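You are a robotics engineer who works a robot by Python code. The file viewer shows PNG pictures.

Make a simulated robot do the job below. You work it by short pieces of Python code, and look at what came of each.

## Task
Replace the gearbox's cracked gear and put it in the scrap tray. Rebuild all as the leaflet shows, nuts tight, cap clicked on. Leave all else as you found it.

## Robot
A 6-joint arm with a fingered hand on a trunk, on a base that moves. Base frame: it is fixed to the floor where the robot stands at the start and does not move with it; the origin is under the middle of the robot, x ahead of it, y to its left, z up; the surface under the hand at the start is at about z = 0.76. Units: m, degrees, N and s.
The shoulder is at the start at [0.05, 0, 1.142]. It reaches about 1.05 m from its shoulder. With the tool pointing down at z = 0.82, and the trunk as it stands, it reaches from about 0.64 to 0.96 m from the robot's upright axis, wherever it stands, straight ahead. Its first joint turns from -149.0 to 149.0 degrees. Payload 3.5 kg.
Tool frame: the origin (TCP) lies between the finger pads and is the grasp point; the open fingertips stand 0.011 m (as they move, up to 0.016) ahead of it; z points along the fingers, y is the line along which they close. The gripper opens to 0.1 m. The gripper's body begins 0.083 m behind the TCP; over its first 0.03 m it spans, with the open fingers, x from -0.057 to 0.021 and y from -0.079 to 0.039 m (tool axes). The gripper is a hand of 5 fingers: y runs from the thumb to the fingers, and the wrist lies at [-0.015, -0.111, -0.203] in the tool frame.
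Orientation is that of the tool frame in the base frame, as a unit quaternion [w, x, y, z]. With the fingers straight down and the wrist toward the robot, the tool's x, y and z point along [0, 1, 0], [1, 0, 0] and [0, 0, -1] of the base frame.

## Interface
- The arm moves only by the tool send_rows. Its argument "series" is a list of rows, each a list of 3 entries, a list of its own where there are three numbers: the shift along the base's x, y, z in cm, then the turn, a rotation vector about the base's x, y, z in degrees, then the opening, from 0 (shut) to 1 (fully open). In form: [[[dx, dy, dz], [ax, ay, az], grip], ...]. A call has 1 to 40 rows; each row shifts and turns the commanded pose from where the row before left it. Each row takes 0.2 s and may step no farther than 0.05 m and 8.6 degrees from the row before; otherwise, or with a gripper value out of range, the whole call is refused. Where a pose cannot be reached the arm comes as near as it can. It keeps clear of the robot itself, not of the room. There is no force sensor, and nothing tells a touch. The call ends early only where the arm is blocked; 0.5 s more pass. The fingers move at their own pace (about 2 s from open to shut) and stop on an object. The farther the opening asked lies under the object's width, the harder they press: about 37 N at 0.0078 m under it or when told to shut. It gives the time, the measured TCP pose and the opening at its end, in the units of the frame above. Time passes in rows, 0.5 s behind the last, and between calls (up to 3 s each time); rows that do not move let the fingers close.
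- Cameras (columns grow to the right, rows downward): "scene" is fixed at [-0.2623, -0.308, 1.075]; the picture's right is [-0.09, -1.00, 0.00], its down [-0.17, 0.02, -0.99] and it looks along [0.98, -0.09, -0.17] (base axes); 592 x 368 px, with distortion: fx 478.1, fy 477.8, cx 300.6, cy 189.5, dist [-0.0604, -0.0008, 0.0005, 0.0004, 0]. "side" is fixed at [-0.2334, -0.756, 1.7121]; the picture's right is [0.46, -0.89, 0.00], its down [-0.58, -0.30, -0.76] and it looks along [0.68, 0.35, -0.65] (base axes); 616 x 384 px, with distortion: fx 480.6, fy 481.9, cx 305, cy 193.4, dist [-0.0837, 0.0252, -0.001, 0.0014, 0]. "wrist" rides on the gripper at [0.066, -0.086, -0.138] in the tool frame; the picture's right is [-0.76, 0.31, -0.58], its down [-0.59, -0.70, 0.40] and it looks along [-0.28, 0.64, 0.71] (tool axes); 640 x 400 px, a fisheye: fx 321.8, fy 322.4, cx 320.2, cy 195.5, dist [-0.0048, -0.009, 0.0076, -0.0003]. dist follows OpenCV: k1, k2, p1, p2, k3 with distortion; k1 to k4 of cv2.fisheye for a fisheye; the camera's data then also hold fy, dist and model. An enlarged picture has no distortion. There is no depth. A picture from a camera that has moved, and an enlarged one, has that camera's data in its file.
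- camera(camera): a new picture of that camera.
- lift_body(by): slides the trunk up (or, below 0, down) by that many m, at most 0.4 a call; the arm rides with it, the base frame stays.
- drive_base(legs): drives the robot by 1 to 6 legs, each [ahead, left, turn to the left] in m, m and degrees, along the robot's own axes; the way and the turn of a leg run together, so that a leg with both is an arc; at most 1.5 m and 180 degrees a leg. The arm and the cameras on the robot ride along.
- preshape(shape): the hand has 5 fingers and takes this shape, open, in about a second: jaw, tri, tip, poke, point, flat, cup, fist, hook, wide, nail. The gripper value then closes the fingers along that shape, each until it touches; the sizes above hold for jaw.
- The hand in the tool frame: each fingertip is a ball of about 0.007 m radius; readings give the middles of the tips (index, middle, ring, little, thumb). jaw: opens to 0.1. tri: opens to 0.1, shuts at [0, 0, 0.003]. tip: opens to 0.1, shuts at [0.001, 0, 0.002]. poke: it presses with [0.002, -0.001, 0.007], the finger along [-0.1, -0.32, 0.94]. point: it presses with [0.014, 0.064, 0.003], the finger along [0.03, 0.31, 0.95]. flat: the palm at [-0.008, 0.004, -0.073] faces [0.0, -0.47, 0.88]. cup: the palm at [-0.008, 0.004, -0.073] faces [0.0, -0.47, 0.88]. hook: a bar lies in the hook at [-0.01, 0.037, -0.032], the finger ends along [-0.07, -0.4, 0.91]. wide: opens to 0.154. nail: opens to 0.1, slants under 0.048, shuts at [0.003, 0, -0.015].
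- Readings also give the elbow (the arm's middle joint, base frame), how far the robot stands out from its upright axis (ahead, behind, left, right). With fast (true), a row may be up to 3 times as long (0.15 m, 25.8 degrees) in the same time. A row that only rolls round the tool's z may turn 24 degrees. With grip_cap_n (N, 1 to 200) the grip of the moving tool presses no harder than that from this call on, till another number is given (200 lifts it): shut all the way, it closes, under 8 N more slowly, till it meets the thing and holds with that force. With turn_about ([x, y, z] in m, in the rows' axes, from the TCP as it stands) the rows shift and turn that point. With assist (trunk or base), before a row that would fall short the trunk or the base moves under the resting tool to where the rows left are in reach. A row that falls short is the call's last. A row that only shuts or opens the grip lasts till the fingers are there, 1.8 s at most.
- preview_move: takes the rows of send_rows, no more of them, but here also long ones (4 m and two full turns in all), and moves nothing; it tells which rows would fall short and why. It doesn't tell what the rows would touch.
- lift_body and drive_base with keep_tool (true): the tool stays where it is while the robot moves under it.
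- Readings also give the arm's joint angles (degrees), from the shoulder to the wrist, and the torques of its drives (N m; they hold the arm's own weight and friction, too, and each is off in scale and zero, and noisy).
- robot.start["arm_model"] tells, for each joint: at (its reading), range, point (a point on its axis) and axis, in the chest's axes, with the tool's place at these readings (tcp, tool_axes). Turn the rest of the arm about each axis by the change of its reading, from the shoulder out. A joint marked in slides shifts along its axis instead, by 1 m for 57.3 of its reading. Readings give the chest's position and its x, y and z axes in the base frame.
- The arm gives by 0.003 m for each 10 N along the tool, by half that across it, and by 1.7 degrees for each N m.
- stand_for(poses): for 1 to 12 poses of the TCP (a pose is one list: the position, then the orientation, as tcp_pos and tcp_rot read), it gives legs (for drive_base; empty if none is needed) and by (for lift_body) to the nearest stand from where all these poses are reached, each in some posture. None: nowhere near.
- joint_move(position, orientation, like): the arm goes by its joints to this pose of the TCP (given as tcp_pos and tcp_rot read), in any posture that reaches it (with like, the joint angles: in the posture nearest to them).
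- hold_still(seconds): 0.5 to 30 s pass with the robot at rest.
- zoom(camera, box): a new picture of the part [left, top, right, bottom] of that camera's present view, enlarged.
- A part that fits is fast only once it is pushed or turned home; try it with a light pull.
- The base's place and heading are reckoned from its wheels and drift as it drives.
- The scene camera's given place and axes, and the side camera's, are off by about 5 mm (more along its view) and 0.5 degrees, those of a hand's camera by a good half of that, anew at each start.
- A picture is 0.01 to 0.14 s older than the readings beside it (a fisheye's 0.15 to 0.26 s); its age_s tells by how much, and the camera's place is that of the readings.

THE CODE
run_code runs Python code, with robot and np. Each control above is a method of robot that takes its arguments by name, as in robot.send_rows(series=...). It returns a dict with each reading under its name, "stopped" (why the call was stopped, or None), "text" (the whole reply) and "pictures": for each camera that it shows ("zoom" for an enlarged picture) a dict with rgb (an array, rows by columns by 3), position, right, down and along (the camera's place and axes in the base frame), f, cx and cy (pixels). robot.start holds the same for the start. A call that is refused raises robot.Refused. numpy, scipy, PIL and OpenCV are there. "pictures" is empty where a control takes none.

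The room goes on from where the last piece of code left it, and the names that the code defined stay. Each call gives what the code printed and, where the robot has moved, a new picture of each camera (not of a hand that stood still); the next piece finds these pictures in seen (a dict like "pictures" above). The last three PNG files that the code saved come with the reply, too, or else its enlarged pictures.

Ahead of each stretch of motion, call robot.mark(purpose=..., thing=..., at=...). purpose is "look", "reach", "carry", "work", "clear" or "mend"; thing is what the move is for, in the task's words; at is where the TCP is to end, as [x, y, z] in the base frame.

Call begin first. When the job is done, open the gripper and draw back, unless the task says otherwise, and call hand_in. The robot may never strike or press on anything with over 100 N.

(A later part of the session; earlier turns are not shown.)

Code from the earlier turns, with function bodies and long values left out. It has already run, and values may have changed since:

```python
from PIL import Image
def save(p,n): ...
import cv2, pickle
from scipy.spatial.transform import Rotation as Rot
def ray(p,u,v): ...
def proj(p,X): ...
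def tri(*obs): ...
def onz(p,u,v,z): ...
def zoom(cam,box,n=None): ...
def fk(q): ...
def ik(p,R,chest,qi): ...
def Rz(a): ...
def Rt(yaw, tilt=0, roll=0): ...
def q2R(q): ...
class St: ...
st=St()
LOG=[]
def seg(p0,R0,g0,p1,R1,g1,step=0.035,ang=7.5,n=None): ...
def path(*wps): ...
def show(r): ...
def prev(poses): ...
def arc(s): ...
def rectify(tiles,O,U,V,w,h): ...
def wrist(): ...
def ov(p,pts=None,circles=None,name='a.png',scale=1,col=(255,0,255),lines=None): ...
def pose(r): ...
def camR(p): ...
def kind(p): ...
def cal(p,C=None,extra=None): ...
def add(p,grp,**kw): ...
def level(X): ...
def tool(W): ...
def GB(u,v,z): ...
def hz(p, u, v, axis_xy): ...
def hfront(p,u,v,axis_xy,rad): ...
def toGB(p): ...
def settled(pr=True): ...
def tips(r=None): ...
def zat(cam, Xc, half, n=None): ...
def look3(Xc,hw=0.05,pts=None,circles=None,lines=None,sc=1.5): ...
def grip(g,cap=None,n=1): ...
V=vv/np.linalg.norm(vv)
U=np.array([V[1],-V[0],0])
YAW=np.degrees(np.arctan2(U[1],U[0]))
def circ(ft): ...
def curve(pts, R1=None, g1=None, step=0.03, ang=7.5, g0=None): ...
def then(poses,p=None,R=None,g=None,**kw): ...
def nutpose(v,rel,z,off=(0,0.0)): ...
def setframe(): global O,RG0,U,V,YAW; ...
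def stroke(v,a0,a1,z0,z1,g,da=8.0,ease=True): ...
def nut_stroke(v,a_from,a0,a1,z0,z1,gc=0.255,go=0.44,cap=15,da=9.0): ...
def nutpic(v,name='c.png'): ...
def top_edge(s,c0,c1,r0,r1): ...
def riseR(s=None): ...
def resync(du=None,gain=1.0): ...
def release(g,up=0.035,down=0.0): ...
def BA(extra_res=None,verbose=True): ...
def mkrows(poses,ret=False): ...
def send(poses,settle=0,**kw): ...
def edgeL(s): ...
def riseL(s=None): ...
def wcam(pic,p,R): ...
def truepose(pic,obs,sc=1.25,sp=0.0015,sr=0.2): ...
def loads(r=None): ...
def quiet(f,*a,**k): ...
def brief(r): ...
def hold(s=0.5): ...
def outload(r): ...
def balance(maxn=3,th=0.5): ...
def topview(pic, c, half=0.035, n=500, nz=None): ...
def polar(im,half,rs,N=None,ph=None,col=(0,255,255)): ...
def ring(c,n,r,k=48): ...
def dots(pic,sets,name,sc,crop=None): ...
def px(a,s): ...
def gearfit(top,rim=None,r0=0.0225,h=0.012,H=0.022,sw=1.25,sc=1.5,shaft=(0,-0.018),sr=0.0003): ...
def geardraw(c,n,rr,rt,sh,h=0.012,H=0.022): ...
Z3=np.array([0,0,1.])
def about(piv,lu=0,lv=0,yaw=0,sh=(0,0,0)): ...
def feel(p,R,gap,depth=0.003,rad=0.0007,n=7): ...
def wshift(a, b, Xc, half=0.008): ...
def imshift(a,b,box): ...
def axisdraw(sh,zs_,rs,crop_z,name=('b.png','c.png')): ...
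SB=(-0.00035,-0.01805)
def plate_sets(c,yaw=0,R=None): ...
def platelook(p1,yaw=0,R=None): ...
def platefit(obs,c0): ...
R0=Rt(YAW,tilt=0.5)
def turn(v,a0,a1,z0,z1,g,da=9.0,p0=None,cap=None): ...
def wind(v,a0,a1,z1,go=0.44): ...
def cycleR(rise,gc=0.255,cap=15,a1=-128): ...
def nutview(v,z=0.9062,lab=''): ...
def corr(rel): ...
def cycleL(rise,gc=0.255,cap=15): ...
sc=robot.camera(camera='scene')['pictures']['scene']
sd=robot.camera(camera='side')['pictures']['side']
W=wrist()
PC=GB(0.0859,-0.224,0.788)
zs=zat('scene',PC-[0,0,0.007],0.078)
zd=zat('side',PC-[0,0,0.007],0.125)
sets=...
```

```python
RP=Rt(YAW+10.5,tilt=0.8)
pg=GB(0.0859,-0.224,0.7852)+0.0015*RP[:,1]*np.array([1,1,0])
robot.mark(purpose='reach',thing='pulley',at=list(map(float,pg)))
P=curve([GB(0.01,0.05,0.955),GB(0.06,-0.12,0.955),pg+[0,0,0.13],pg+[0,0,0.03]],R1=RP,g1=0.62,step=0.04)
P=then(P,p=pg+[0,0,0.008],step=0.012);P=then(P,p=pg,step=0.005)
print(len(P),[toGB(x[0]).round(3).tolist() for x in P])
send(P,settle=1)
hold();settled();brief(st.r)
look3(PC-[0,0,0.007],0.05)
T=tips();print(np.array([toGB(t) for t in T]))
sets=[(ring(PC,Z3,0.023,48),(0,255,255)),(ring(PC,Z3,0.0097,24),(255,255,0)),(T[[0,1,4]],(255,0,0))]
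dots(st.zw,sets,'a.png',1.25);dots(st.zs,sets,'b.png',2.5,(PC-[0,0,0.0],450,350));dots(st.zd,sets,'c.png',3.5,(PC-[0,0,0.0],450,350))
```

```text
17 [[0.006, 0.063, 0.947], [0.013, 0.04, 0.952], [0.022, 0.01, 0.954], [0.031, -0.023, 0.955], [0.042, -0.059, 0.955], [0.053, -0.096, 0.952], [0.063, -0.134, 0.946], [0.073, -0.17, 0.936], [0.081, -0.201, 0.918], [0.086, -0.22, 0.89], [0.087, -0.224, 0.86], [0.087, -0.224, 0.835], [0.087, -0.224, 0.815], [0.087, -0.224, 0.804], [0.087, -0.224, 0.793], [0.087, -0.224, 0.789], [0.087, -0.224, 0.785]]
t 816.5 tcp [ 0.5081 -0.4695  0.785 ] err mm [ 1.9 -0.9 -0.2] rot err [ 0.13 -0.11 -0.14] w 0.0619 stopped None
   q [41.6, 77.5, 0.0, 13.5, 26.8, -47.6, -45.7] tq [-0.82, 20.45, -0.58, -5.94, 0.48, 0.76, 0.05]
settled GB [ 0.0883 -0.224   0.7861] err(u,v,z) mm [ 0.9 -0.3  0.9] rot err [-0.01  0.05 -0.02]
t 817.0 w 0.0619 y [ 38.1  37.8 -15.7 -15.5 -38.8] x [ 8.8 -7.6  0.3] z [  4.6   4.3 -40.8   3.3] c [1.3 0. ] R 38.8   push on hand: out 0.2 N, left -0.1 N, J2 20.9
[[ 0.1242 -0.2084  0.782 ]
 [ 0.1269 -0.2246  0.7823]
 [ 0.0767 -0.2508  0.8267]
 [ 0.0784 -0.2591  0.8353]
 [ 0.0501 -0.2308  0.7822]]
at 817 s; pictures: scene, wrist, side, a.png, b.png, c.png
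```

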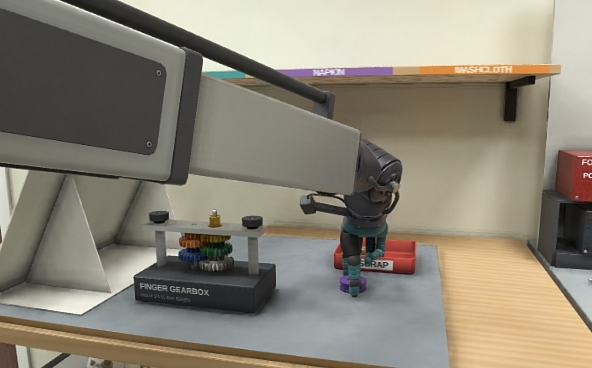

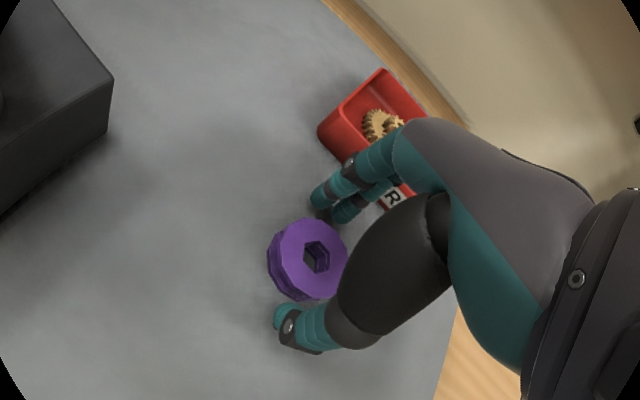

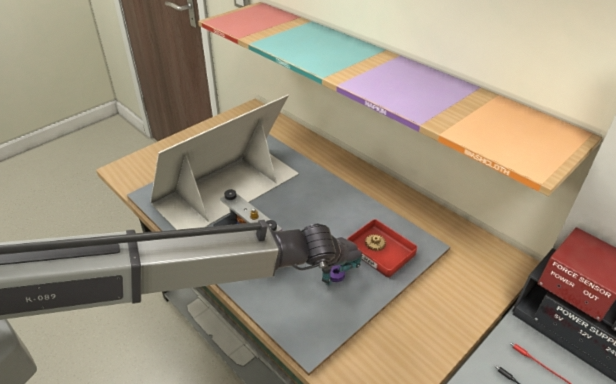

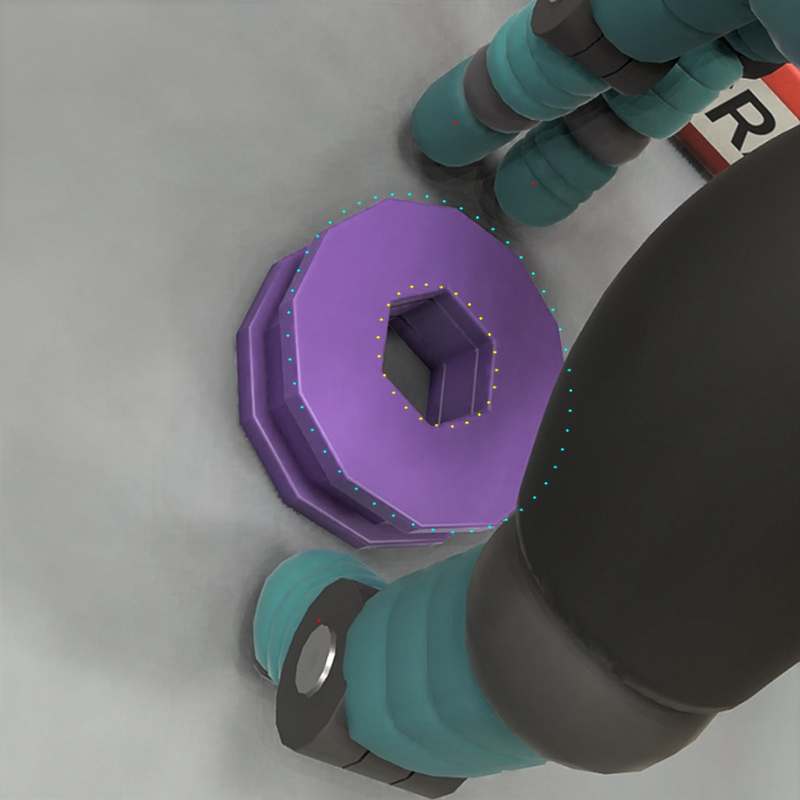

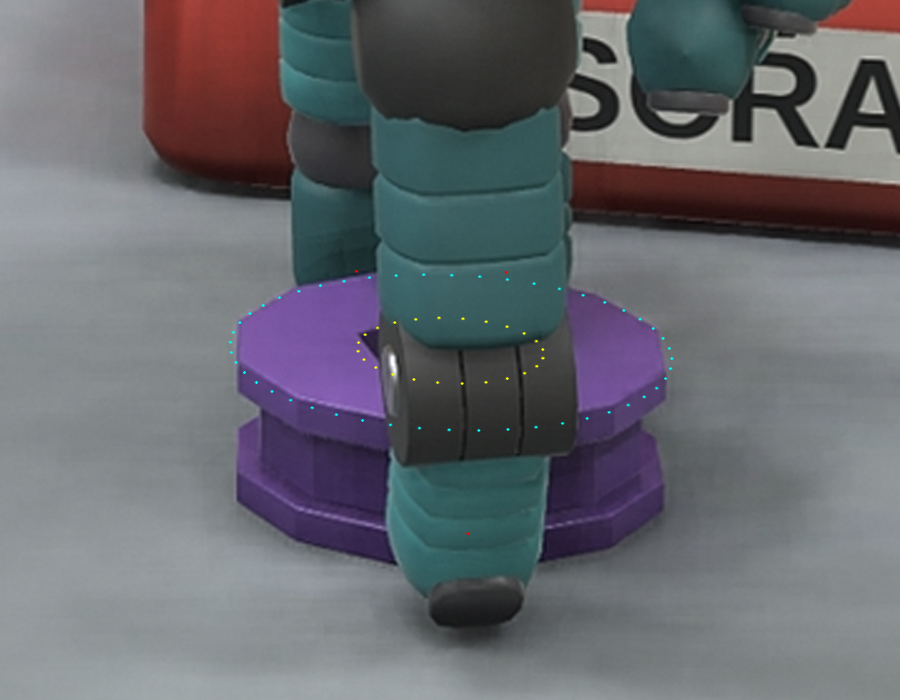

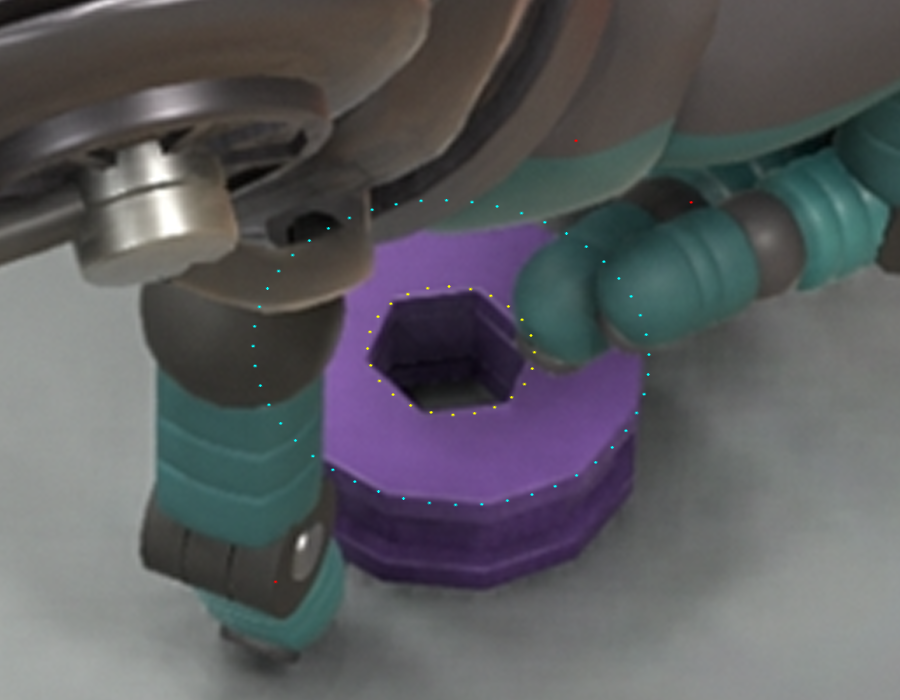

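```python
robot.mark(purpose='reach',thing='pulley',at=list(map(float,st.p)))
p=st.p-0.0006*U-[0,0,0.0006]
r=send([(p,st.R,0.50),(p,st.R,0.36),(p,st.R,0.36)],grip_cap_n=4);brief(r)
hold();settled();brief(st.r)
look3(PC-[0,0,0.007],0.05)
T=tips();print(np.array([toGB(t) for t in T]))
sets=[(ring(PC,Z3,0.023,48),(0,255,255)),(ring(PC,Z3,0.0097,24),(255,255,0)),(T[[0,1,4]],(255,0,0))]
dots(st.zw,sets,'a.png',1.25);dots(st.zs,sets,'b.png',2.5,(PC-[0,0,0.0],450,350));dots(st.zd,sets,'c.png',3.5,(PC-[0,0,0.0],450,350))
```

```text
t 819.3 tcp [ 0.508  -0.468   0.7832] err mm [ 2.4  0.4 -1.4] rot err [ 0.22 -0.03 -0.14] w 0.0421 stopped None
   q [41.6, 77.4, 0.0, 13.5, 26.7, -47.5, -45.7] tq [-0.84, 19.93, -0.61, -5.48, 0.49, 0.8, 0.03]
t 819.3 w 0.0421 y [ 29.1  27.5 -18.3 -17.  -26.9] x [ 7.5 -8.6 -0.1] z [  3.9   4.1 -50.1   2.2] c [2.1 1.3] R 28.3   push on hand: out 0.1 N, left -0.3 N, J2 19.9
settled GB [ 0.088  -0.2242  0.7849] err(u,v,z) mm [ 1.2 -0.5  0.3] rot err [-0.02  0.11 -0.13]
t 819.8 w 0.0389 y [ 27.6  26.4 -18.3 -17.  -26.9] x [ 9.3 -7.9  0.5] z [  4.8   3.7 -50.1   3.1] c [2.5 0.7] R 27.7   push on hand: out -0.2 N, left -0.4 N, J2 19.7
[[ 0.1136 -0.2101  0.7804]
 [ 0.1155 -0.2272  0.7815]
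 [ 0.0735 -0.25    0.8348]
 [ 0.0765 -0.2593  0.8428]
 [ 0.0615 -0.2285  0.7815]]
at 820 s; pictures: scene, wrist, side, a.png, b.png, c.png
```

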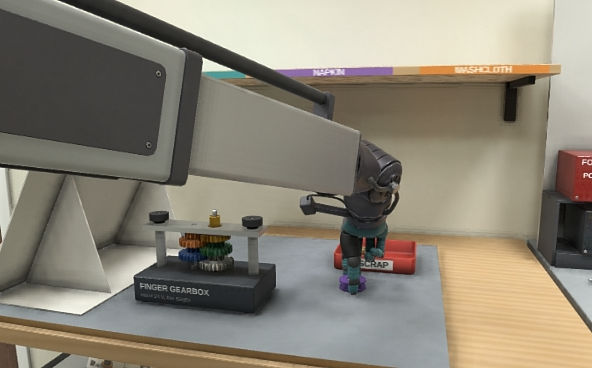

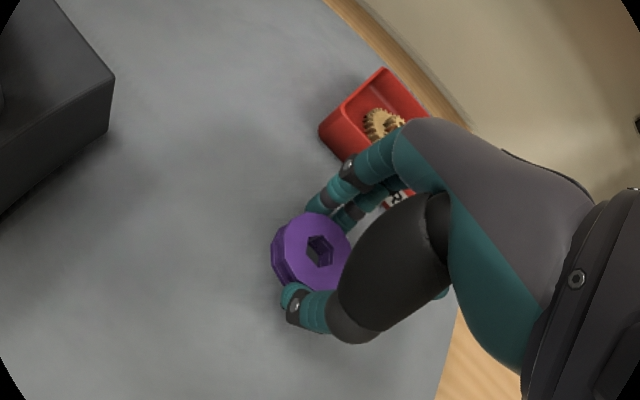

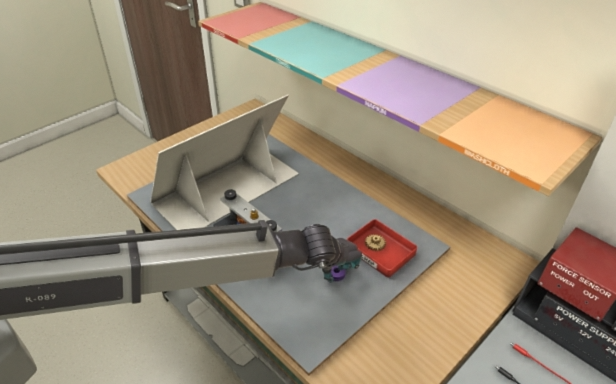

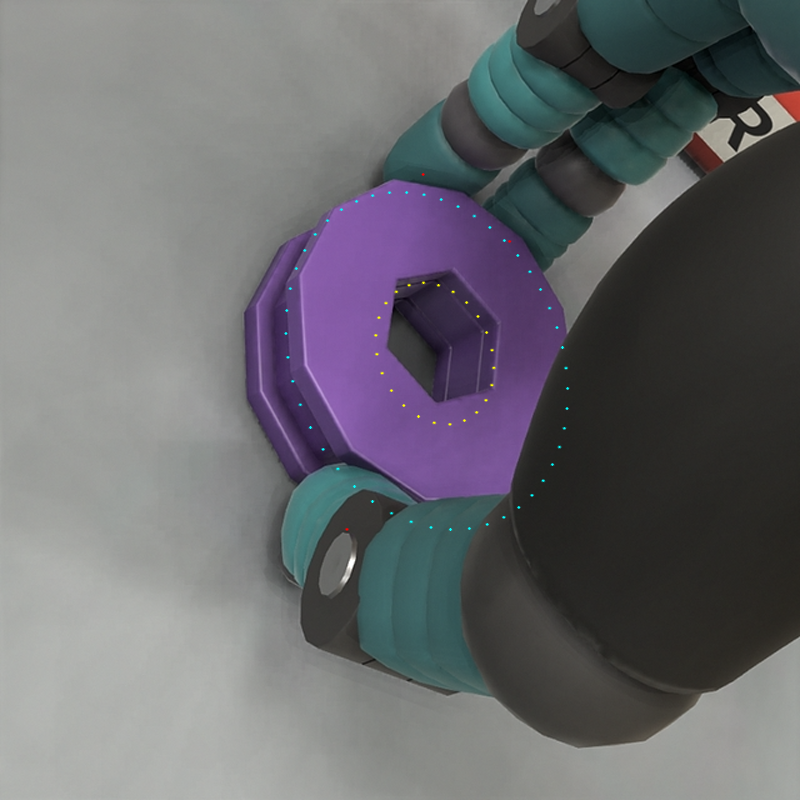

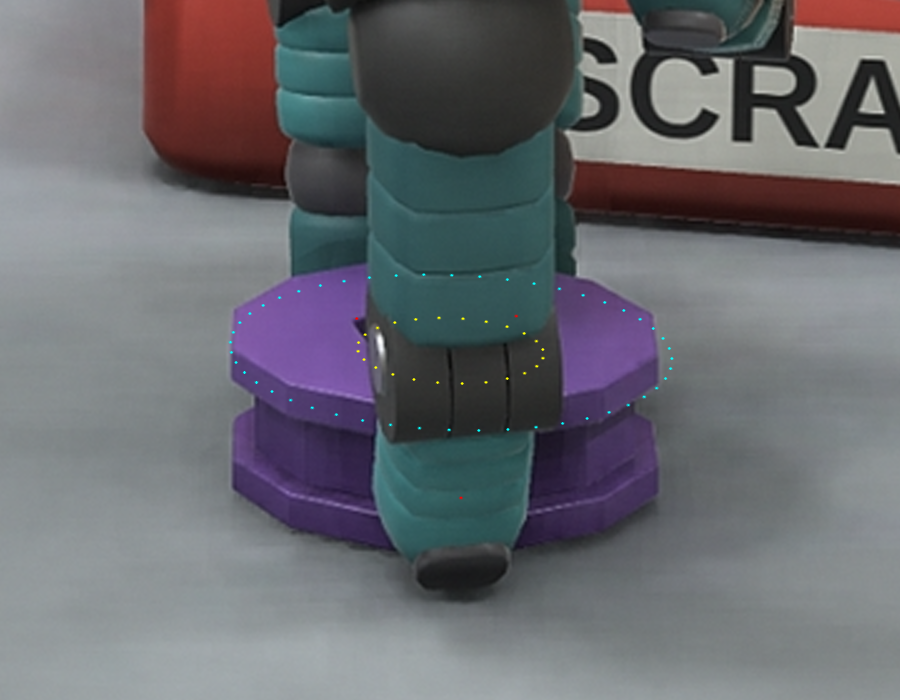

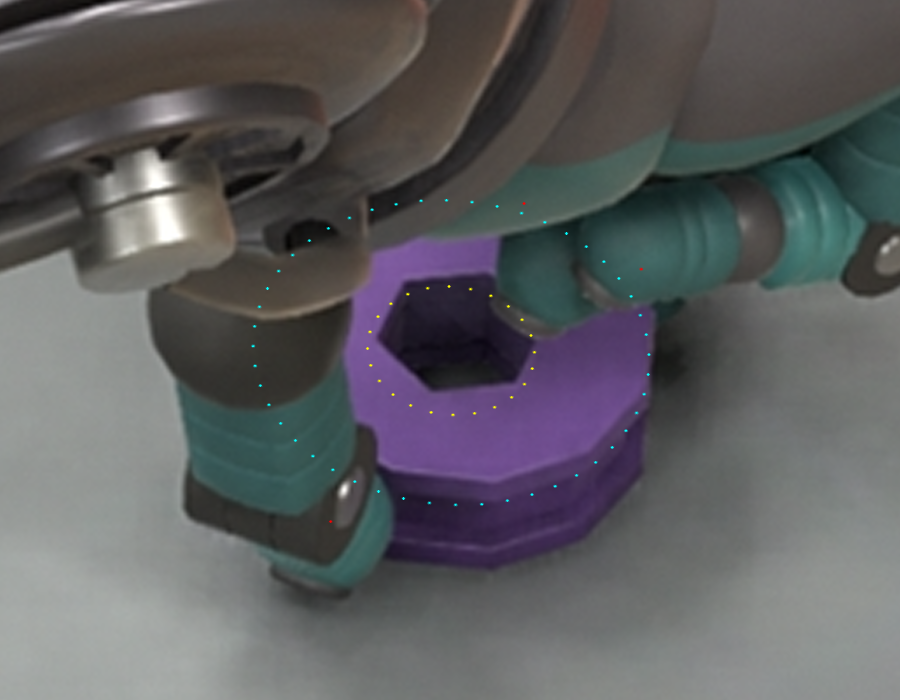

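```python
RP2=Rt(YAW+7.5,tilt=0.8)
pt=GB(SB[0]-0.0012,SB[1]+0.0003,0.932)
robot.mark(purpose='carry',thing='pulley',at=list(map(float,GB(SB[0]-0.0012,SB[1],0.9025))))
p0=st.p.copy()
P=seg(p0,st.R,st.g,p0+[0,0,0.016],st.R,st.g,step=0.008)
sv=st.p;st.p=P[-1][0]
P+=curve([p0+[0,0,0.13],GB(0.05,-0.15,0.965),GB(0.0,-0.04,0.965),pt+[0,0,0.012]],R1=RP2,step=0.035)
st.p=sv
P=then(P,p=pt,step=0.006)
print(len(P),[toGB(x[0]).round(3).tolist() for x in P])
send(P,settle=1)
hold();settled();brief(st.r)
X=GB(SB[0],SB[1],0.92)
look3(X,0.05)
zb=0.920
axisdraw(SB,[0.906,0.915,zb,zb+0.015,zb+0.015],[0.00925,0.004,0.023,0.023,0.0097],0.92)
```

```text
17 [[0.087, -0.224, 0.793], [0.087, -0.224, 0.801], [0.087, -0.224, 0.817], [0.087, -0.224, 0.838], [0.087, -0.224, 0.864], [0.085, -0.219, 0.893], [0.078, -0.207, 0.921], [0.067, -0.184, 0.942], [0.054, -0.157, 0.955], [0.04, -0.128, 0.963], [0.027, -0.099, 0.965], [0.015, -0.073, 0.964], [0.005, -0.049, 0.962], [-0.001, -0.03, 0.955], [-0.002, -0.018, 0.944], [-0.002, -0.018, 0.938], [-0.002, -0.018, 0.932]]
t 823.6 tcp [ 0.4919 -0.2441  0.9331] err mm [1.  0.7 1.1] rot err [-0.16 -0.08 -0.24] w 0.0377 stopped None
   q [24.7, 89.1, 0.0, 4.5, 9.8, -52.3, -16.2] tq [-0.73, 16.68, -0.76, -0.16, 0.17, 1.09, 0.09]
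settled GB [-0.0006 -0.0174  0.9319] err(u,v,z) mm [ 0.9  0.4 -0.1] rot err [-0.23  0.02 -0.09]
t 824.1 w 0.0377 y [ 27.6  26.4 -18.3 -17.  -26.9] x [ 9.3 -7.9  0.5] z [  4.8   3.7 -50.1   3.1] c [2.5 0.7] R 27.7   push on hand: out 0.3 N, left -0.3 N, J2 17.6
at 824 s; pictures: scene, wrist, side, a.png, b.png, c.png
```

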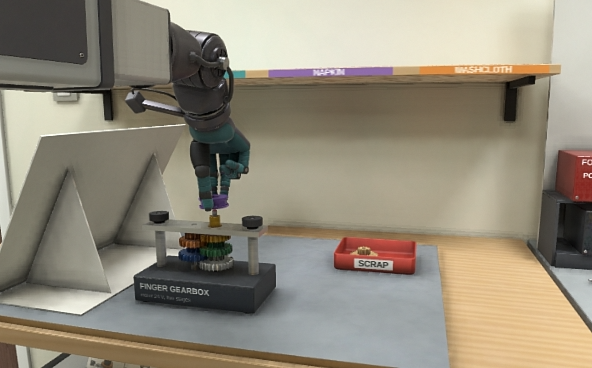

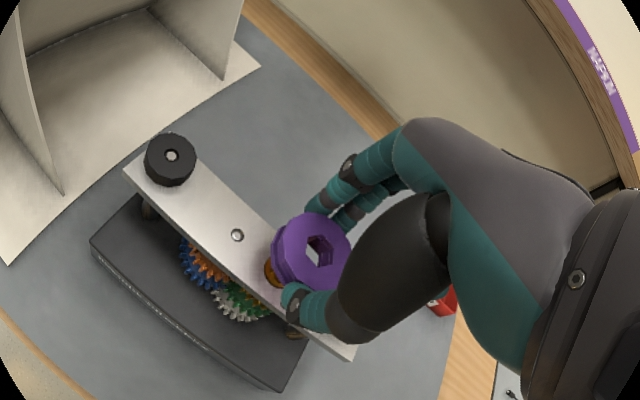

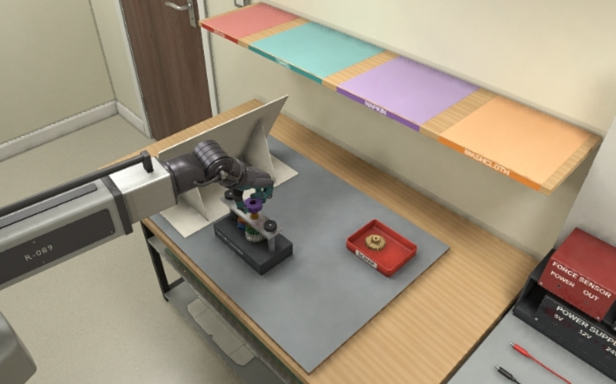

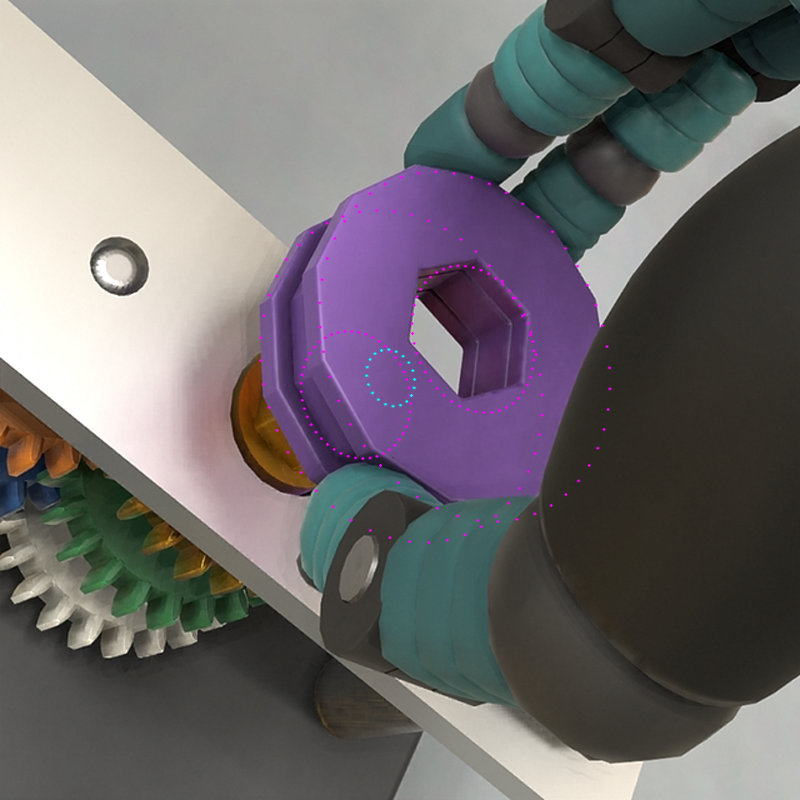

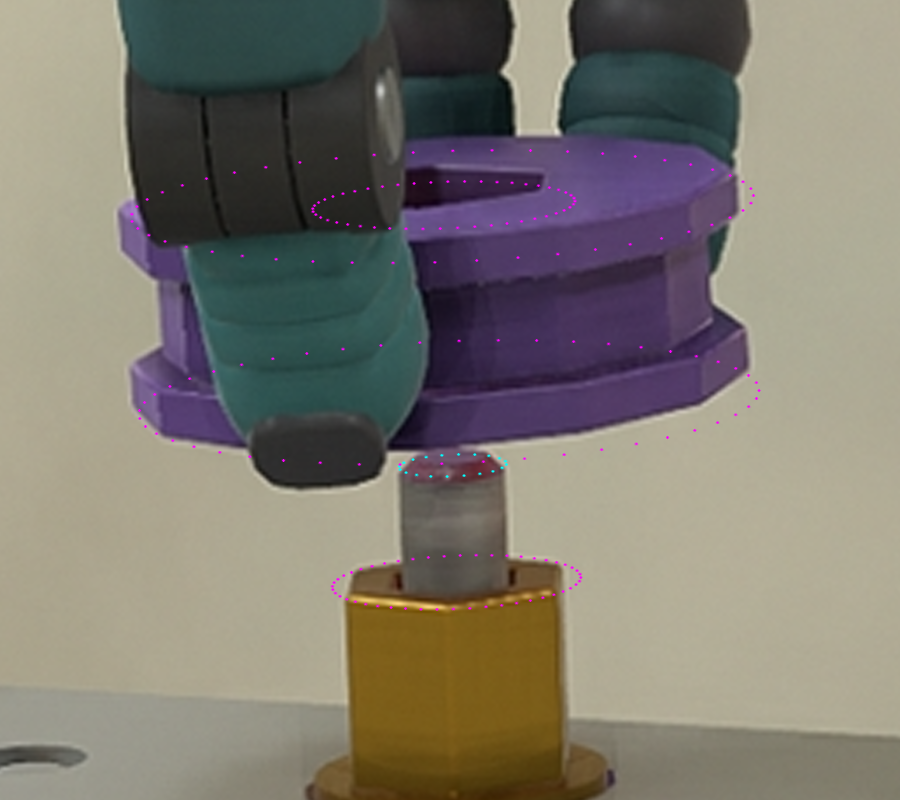

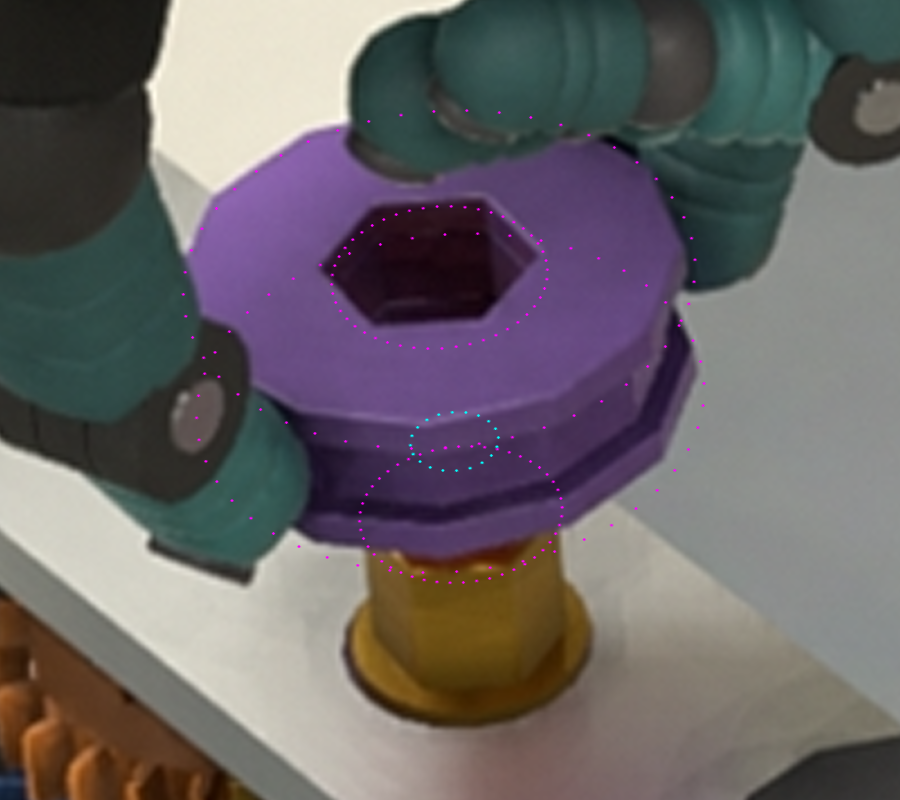

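```python
from scipy.optimize import least_squares
def und(pic,uv,sc,crop=None):
    uv=np.array(uv,float)
    if crop is not None:
        u,v=((proj(pic,crop[0])[0]+.5)*sc).astype(int);uv=uv+[max(0,u-crop[1]),max(0,v-crop[2])]
    return (uv+.5)/sc-.5
def poly(n,r,ph,z): 
    a=np.radians(ph+360*np.arange(n)/n);return np.c_[r*np.cos(a),r*np.sin(a),np.full(n,z)]
def place(M,x):
    Q=Rot.from_rotvec(np.radians(x[3])*V-np.radians(x[4])*U).as_matrix()@Rz(YAW+x[5])
    return GB(x[0],x[1],x[2])+M@Q.T
MP=np.r_[poly(6,0.0097,0,0.015),poly(12,0.0229,0,0.015),poly(12,0.0229,0,0.0),poly(12,0.0229,0,0.003),poly(12,0.0229,0,0.012)]
def fitM(M,obs,x0,free=range(6)):
    x0=np.array(x0,float);free=list(free)
    for it in range(3):
        idx=[[ids[np.argmin(np.linalg.norm(proj(p,place(M[ids],x0))-uv,axis=1))] for uv,ids in L] for p,L in obs]
        def f(y):
            x=x0.copy();x[free]=y
            return np.concatenate([((proj(p,place(M[i],x))-np.array([l[0] for l in L]))*np.linalg.norm(p['position']-GB(*x[:3]))/p['f']*1000).ravel() for (p,L),i in zip(obs,idx)])
        s=least_squares(f,x0[free],x_scale=np.array([.001,.001,.001,1,1,1])[free],loss='soft_l1',f_scale=0.3);x0[free]=s.x
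    print('fit',x0.round(4),'res mm',f(s.x).round(1));return x0
cr=(GB(SB[0],SB[1],0.92),450,400)
iH=np.arange(6);iT=np.arange(6,18);iB=np.arange(18,30)
ow=[(und(st.zw,q,1.25),iH) for q in [(421,270),(479,261),(528,315),(527,386),(460,397),(410,338)]]+[(und(st.zw,q,1.25),iT) for q in [(415,166),(350,201),(318,266),(320,352),(368,437),(502,186)]]
os_=[(und(st.zs,q,3.5,cr),iT) for q in [(118,207),(738,172),(692,203)]]+[(und(st.zs,q,3.5,cr),iB) for q in [(133,405),(748,362),(702,403),(160,432)]]
od=[(und(st.zd,q,4.5,cr),iH) for q in [(321,265),(376,203),(487,197),(540,254),(487,319),(376,325)]]+[(und(st.zd,q,4.5,cr),iT) for q in [(213,200),(305,133),(684,250),(548,387),(432,418)]]
x0=[SB[0]+0.0003,SB[1]+0.001,0.921,0,0,24]
xa=fitM(MP,[(st.zw,ow),(st.zs,os_),(st.zd,od)],x0)
xb=fitM(MP,[(st.zs,os_),(st.zd,od)],x0)
xc=fitM(MP,[(st.zw,ow)],x0)
MH=np.r_[poly(6,0.00925,0,0.0),poly(6,0.00925,0,-0.015)]
sets=[(place(MP,xb),(0,255,255)),(place(MH,[SB[0],SB[1],0.906,0,0,22.5]),(255,255,255))]
dots(st.zw,[(place(MP,xa),(0,255,255)),sets[1]],'a.png',1.25);dots(st.zs,sets,'b.png',3.5,cr);dots(st.zd,sets,'c.png',4.5,cr)
```

```text
fit [-0.0003 -0.0174  0.9209  0.6344  2.7901 20.0835] res mm [ 0.   0.2  0.   0.  -0.1  0.1 -0.9 -0.4  0.4  0.1  0.1  0.2  0.2 -0.1  0.4 -0.9 -0.3 -0.2  0.2  0.9  0.5  1.5 -1.8 -1.1  0.   0.3 -0.3  0.  -0.5
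 -0.4  0.1  0.2  0.   0.4 -0.2 -0.5 -0.   0.   0.2  0.2  0.3  0.2 -0.1  0.2 -0.2  0.  -0.4 -0.3 -0.2 -0.2  0.2 -0.5  0.5 -0.1  0.1 -0.3  0.6  0.5
 -0.7  0.4]
fit [-0.0004 -0.0174  0.921   0.7103  2.297  21.2061] res mm [ 0.   0.1 -0.2  0.1 -0.1 -0.3 -0.   0.  -0.   0.5  0.1 -0.4  0.1 -0.1  0.2  0.2  0.1  0.3 -0.2  0.2 -0.1 -0.  -0.2 -0.3  0.  -0.2 -0.1 -0.4  0.1
 -0.1  0.1 -0.5  1.   0.5 -0.2  0.5]
fit [ 0.0009 -0.0193  0.9192  1.4387  7.2408 17.9718] res mm [-0.   0.3  0.2  0.4  0.2  0.2 -0.6 -0.7  0.3 -0.4 -0.  -0.1  0.3  0.7  0.3 -0.4 -0.5 -0.4 -0.2  0.2  0.1  0.4 -1.6 -0.2]
at 824 s; pictures: a.png, b.png, c.png
```

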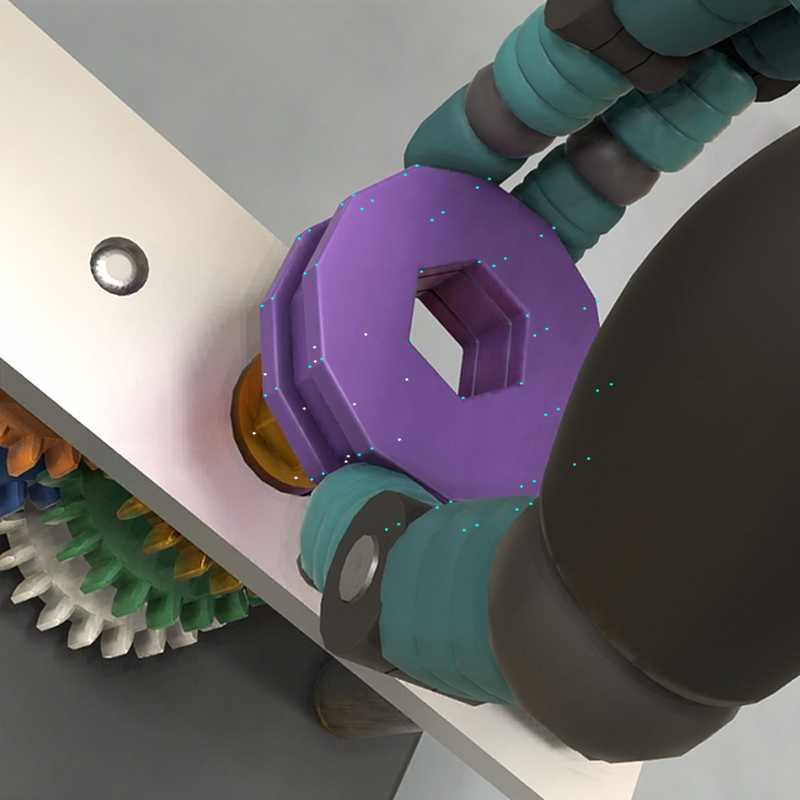

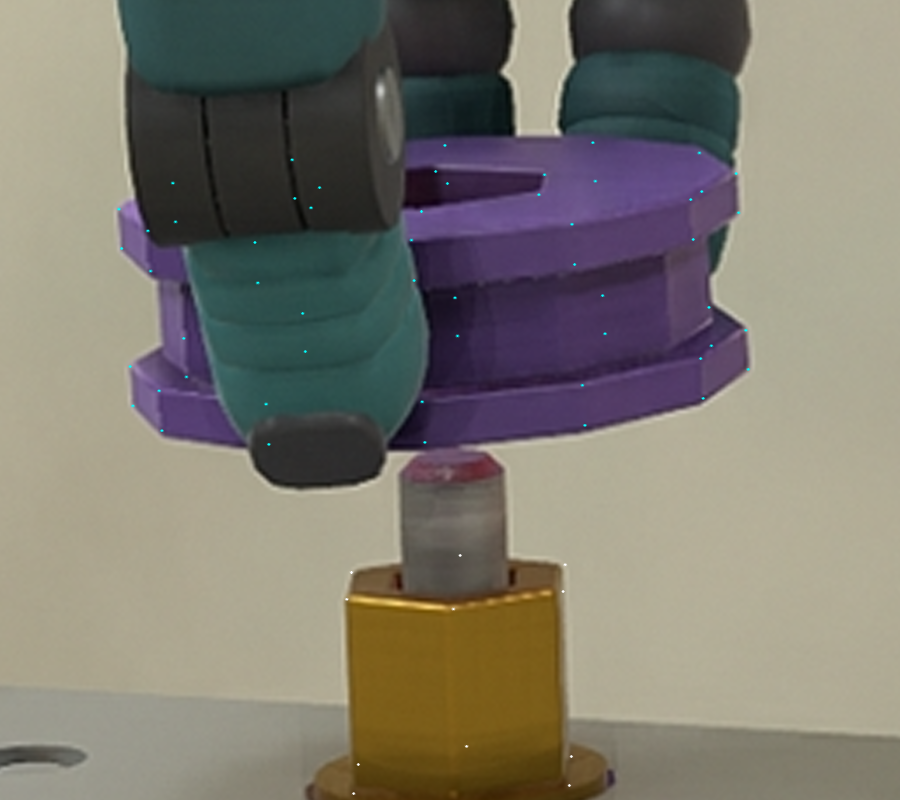

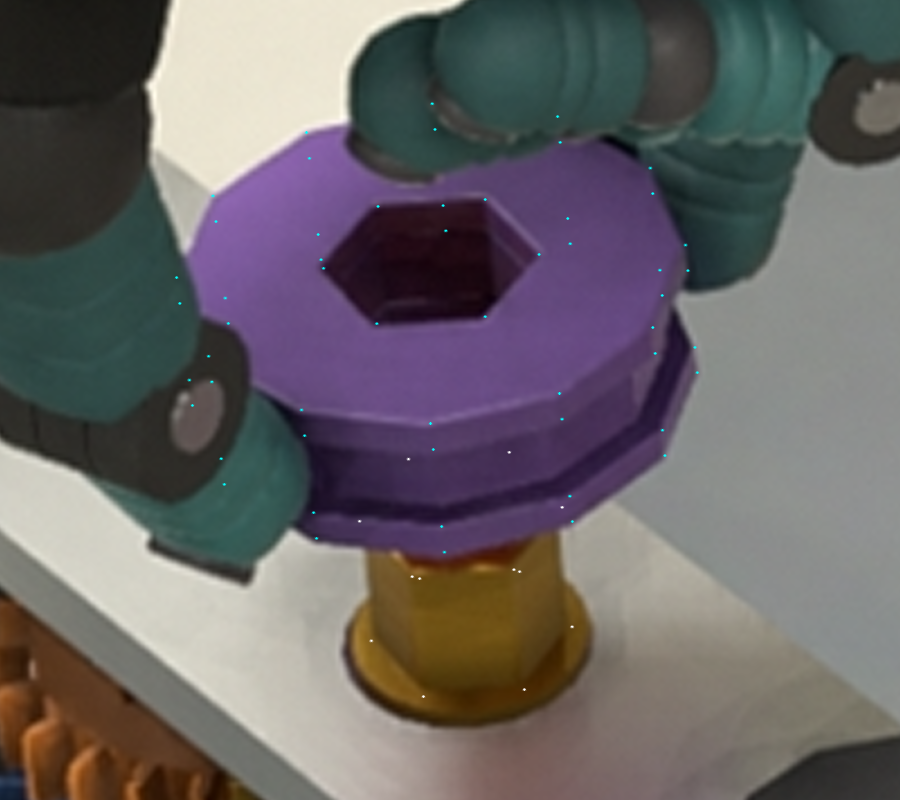

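```python
piv=GB(*xb[:3])
p,R=about(piv,-0.7,-2.4,1.3,(0.0002,-0.0004,-0.0125))
send(seg(st.p,st.R,st.g,p,R,st.g,n=3),settle=1)
hold();settled();brief(st.r)
look3(GB(SB[0],SB[1],0.912),0.05)
cr=(GB(SB[0],SB[1],0.912),450,400)
xe=[SB[0]+0.0002,SB[1]+0.0001,0.9085,0,0,22.3]
sets=[(place(MP,xe),(0,255,255)),(place(MH,[SB[0]+0.0002,SB[1]+0.0001,0.906,0,0,22.3]),(255,255,255))]
dots(st.zw,sets,'a.png',1.25);dots(st.zs,sets,'b.png',3.5,cr);dots(st.zd,sets,'c.png',4.5,cr)
```

```text
t 825.2 tcp [ 0.4906 -0.2452  0.9192] err mm [-0.1  0.5 -0.3] rot err [0.04 0.25 0.11] w 0.0377 stopped None
   q [26.0, 87.5, 0.0, 4.5, 14.7, -51.1, -20.4] tq [-0.44, 17.05, -0.59, -1.22, 0.36, 1.06, 0.06]
settled GB [-0.0007 -0.0197  0.918 ] err(u,v,z) mm [ 0.7 -1.  -1.5] rot err [-0.1   0.14  0.09]
t 825.7 w 0.0377 y [ 27.6  26.4 -18.3 -17.  -26.9] x [ 9.3 -7.9  0.5] z [  4.8   3.7 -50.1   3.1] c [2.5 0.7] R 27.7   push on hand: out 0.3 N, left -0.2 N, J2 17.3
at 826 s; pictures: scene, wrist, side, a.png, b.png, c.png
```

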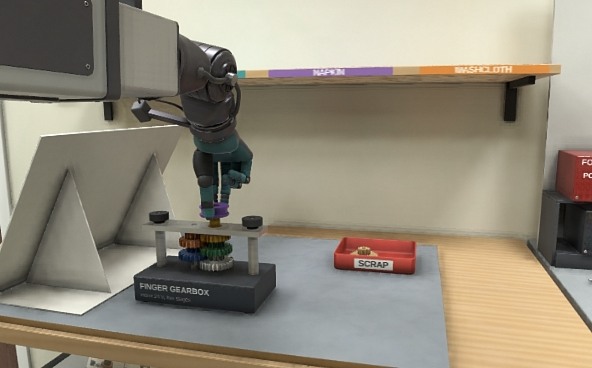

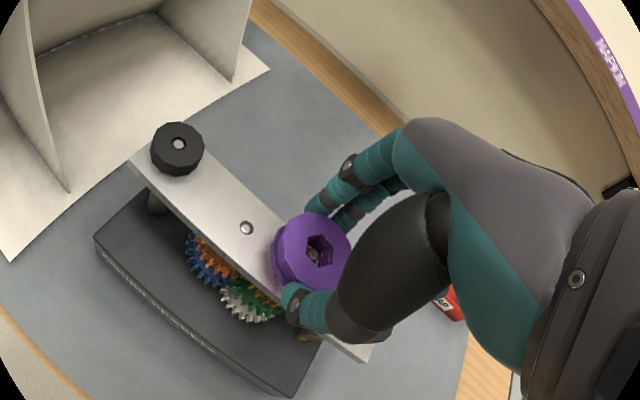

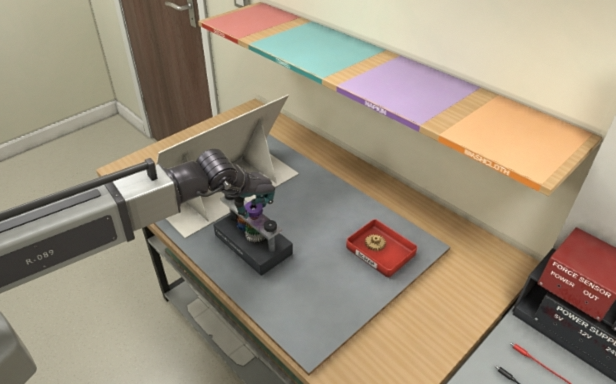

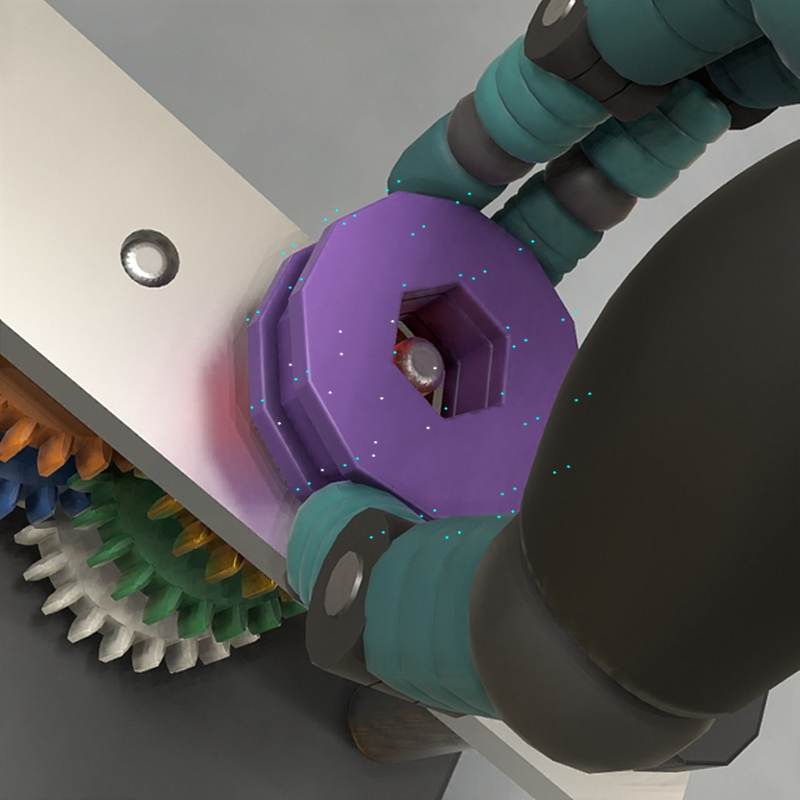

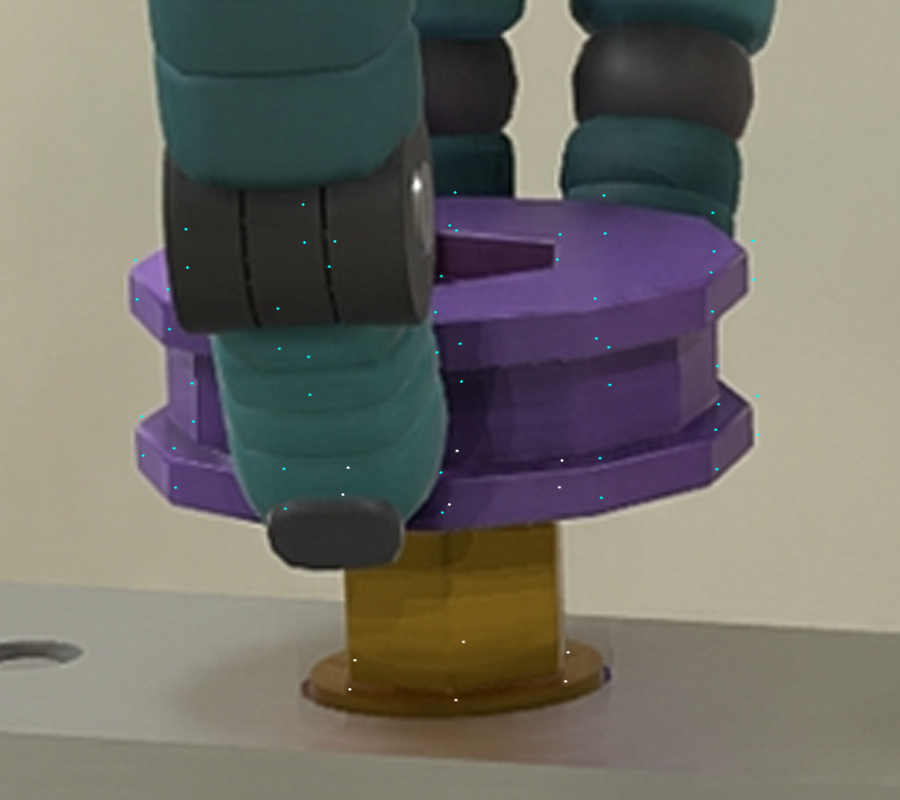

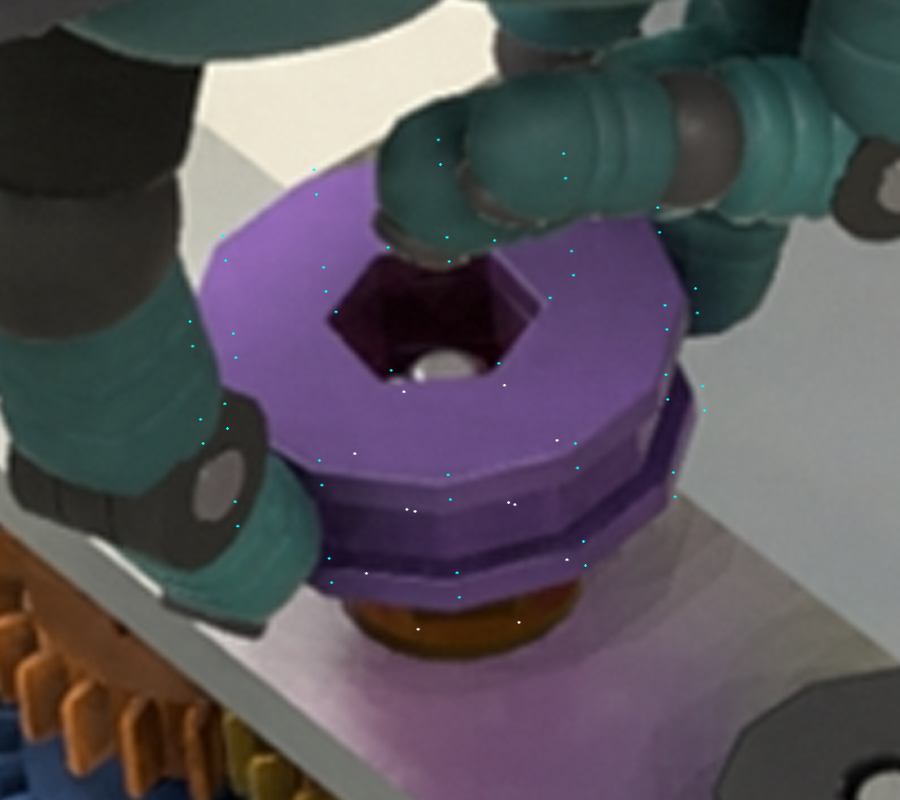

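```python
p=st.p+0.0006*U-0.0001*V
r=send(feel(p,st.R,0.0014,0.0045,0.0004),settle=1);brief(r)
hold();settled();brief(st.r)
look3(GB(SB[0],SB[1],0.912),0.05)
xe=[SB[0]+0.0002,SB[1]+0.0001,0.9015,0,0,22.3]
sets=[(place(MP,xe),(0,255,255))]
dots(st.zw,sets,'a.png',1.25);dots(st.zs,sets,'b.png',3.5,cr);dots(st.zd,sets,'c.png',4.5,cr)
```

```text
t 828.0 tcp [ 0.492  -0.2447  0.9141] err mm [0.8 1.3 0.5] rot err [0.04 0.25 0.11] w 0.0377 stopped None
   q [25.9, 87.0, 0.0, 4.6, 14.7, -50.7, -20.5] tq [-0.79, 17.19, -0.61, -1.33, 0.31, 1.0, 0.06]
t 828.0 w 0.0377 y [ 27.6  25.4 -18.3 -17.  -26.9] x [ 9.3 -8.8  0.5] z [  4.8   4.4 -50.1   3.1] c [3.4 0.6] R 27.6   push on hand: out 0.2 N, left -0.2 N, J2 17.2
settled GB [ 0.0003 -0.0184  0.9146] err(u,v,z) mm [1.1 0.4 1. ] rot err [-0.11  0.2   0.09]
t 828.5 w 0.0377 y [ 27.6  25.4 -18.3 -17.  -26.9] x [ 9.3 -8.8  0.5] z [  4.8   4.4 -50.1   3.1] c [3.4 0.6] R 27.6   push on hand: out 0.2 N, left -0.1 N, J2 17.2
at 829 s; pictures: scene, wrist, side, a.png, b.png, c.png
```

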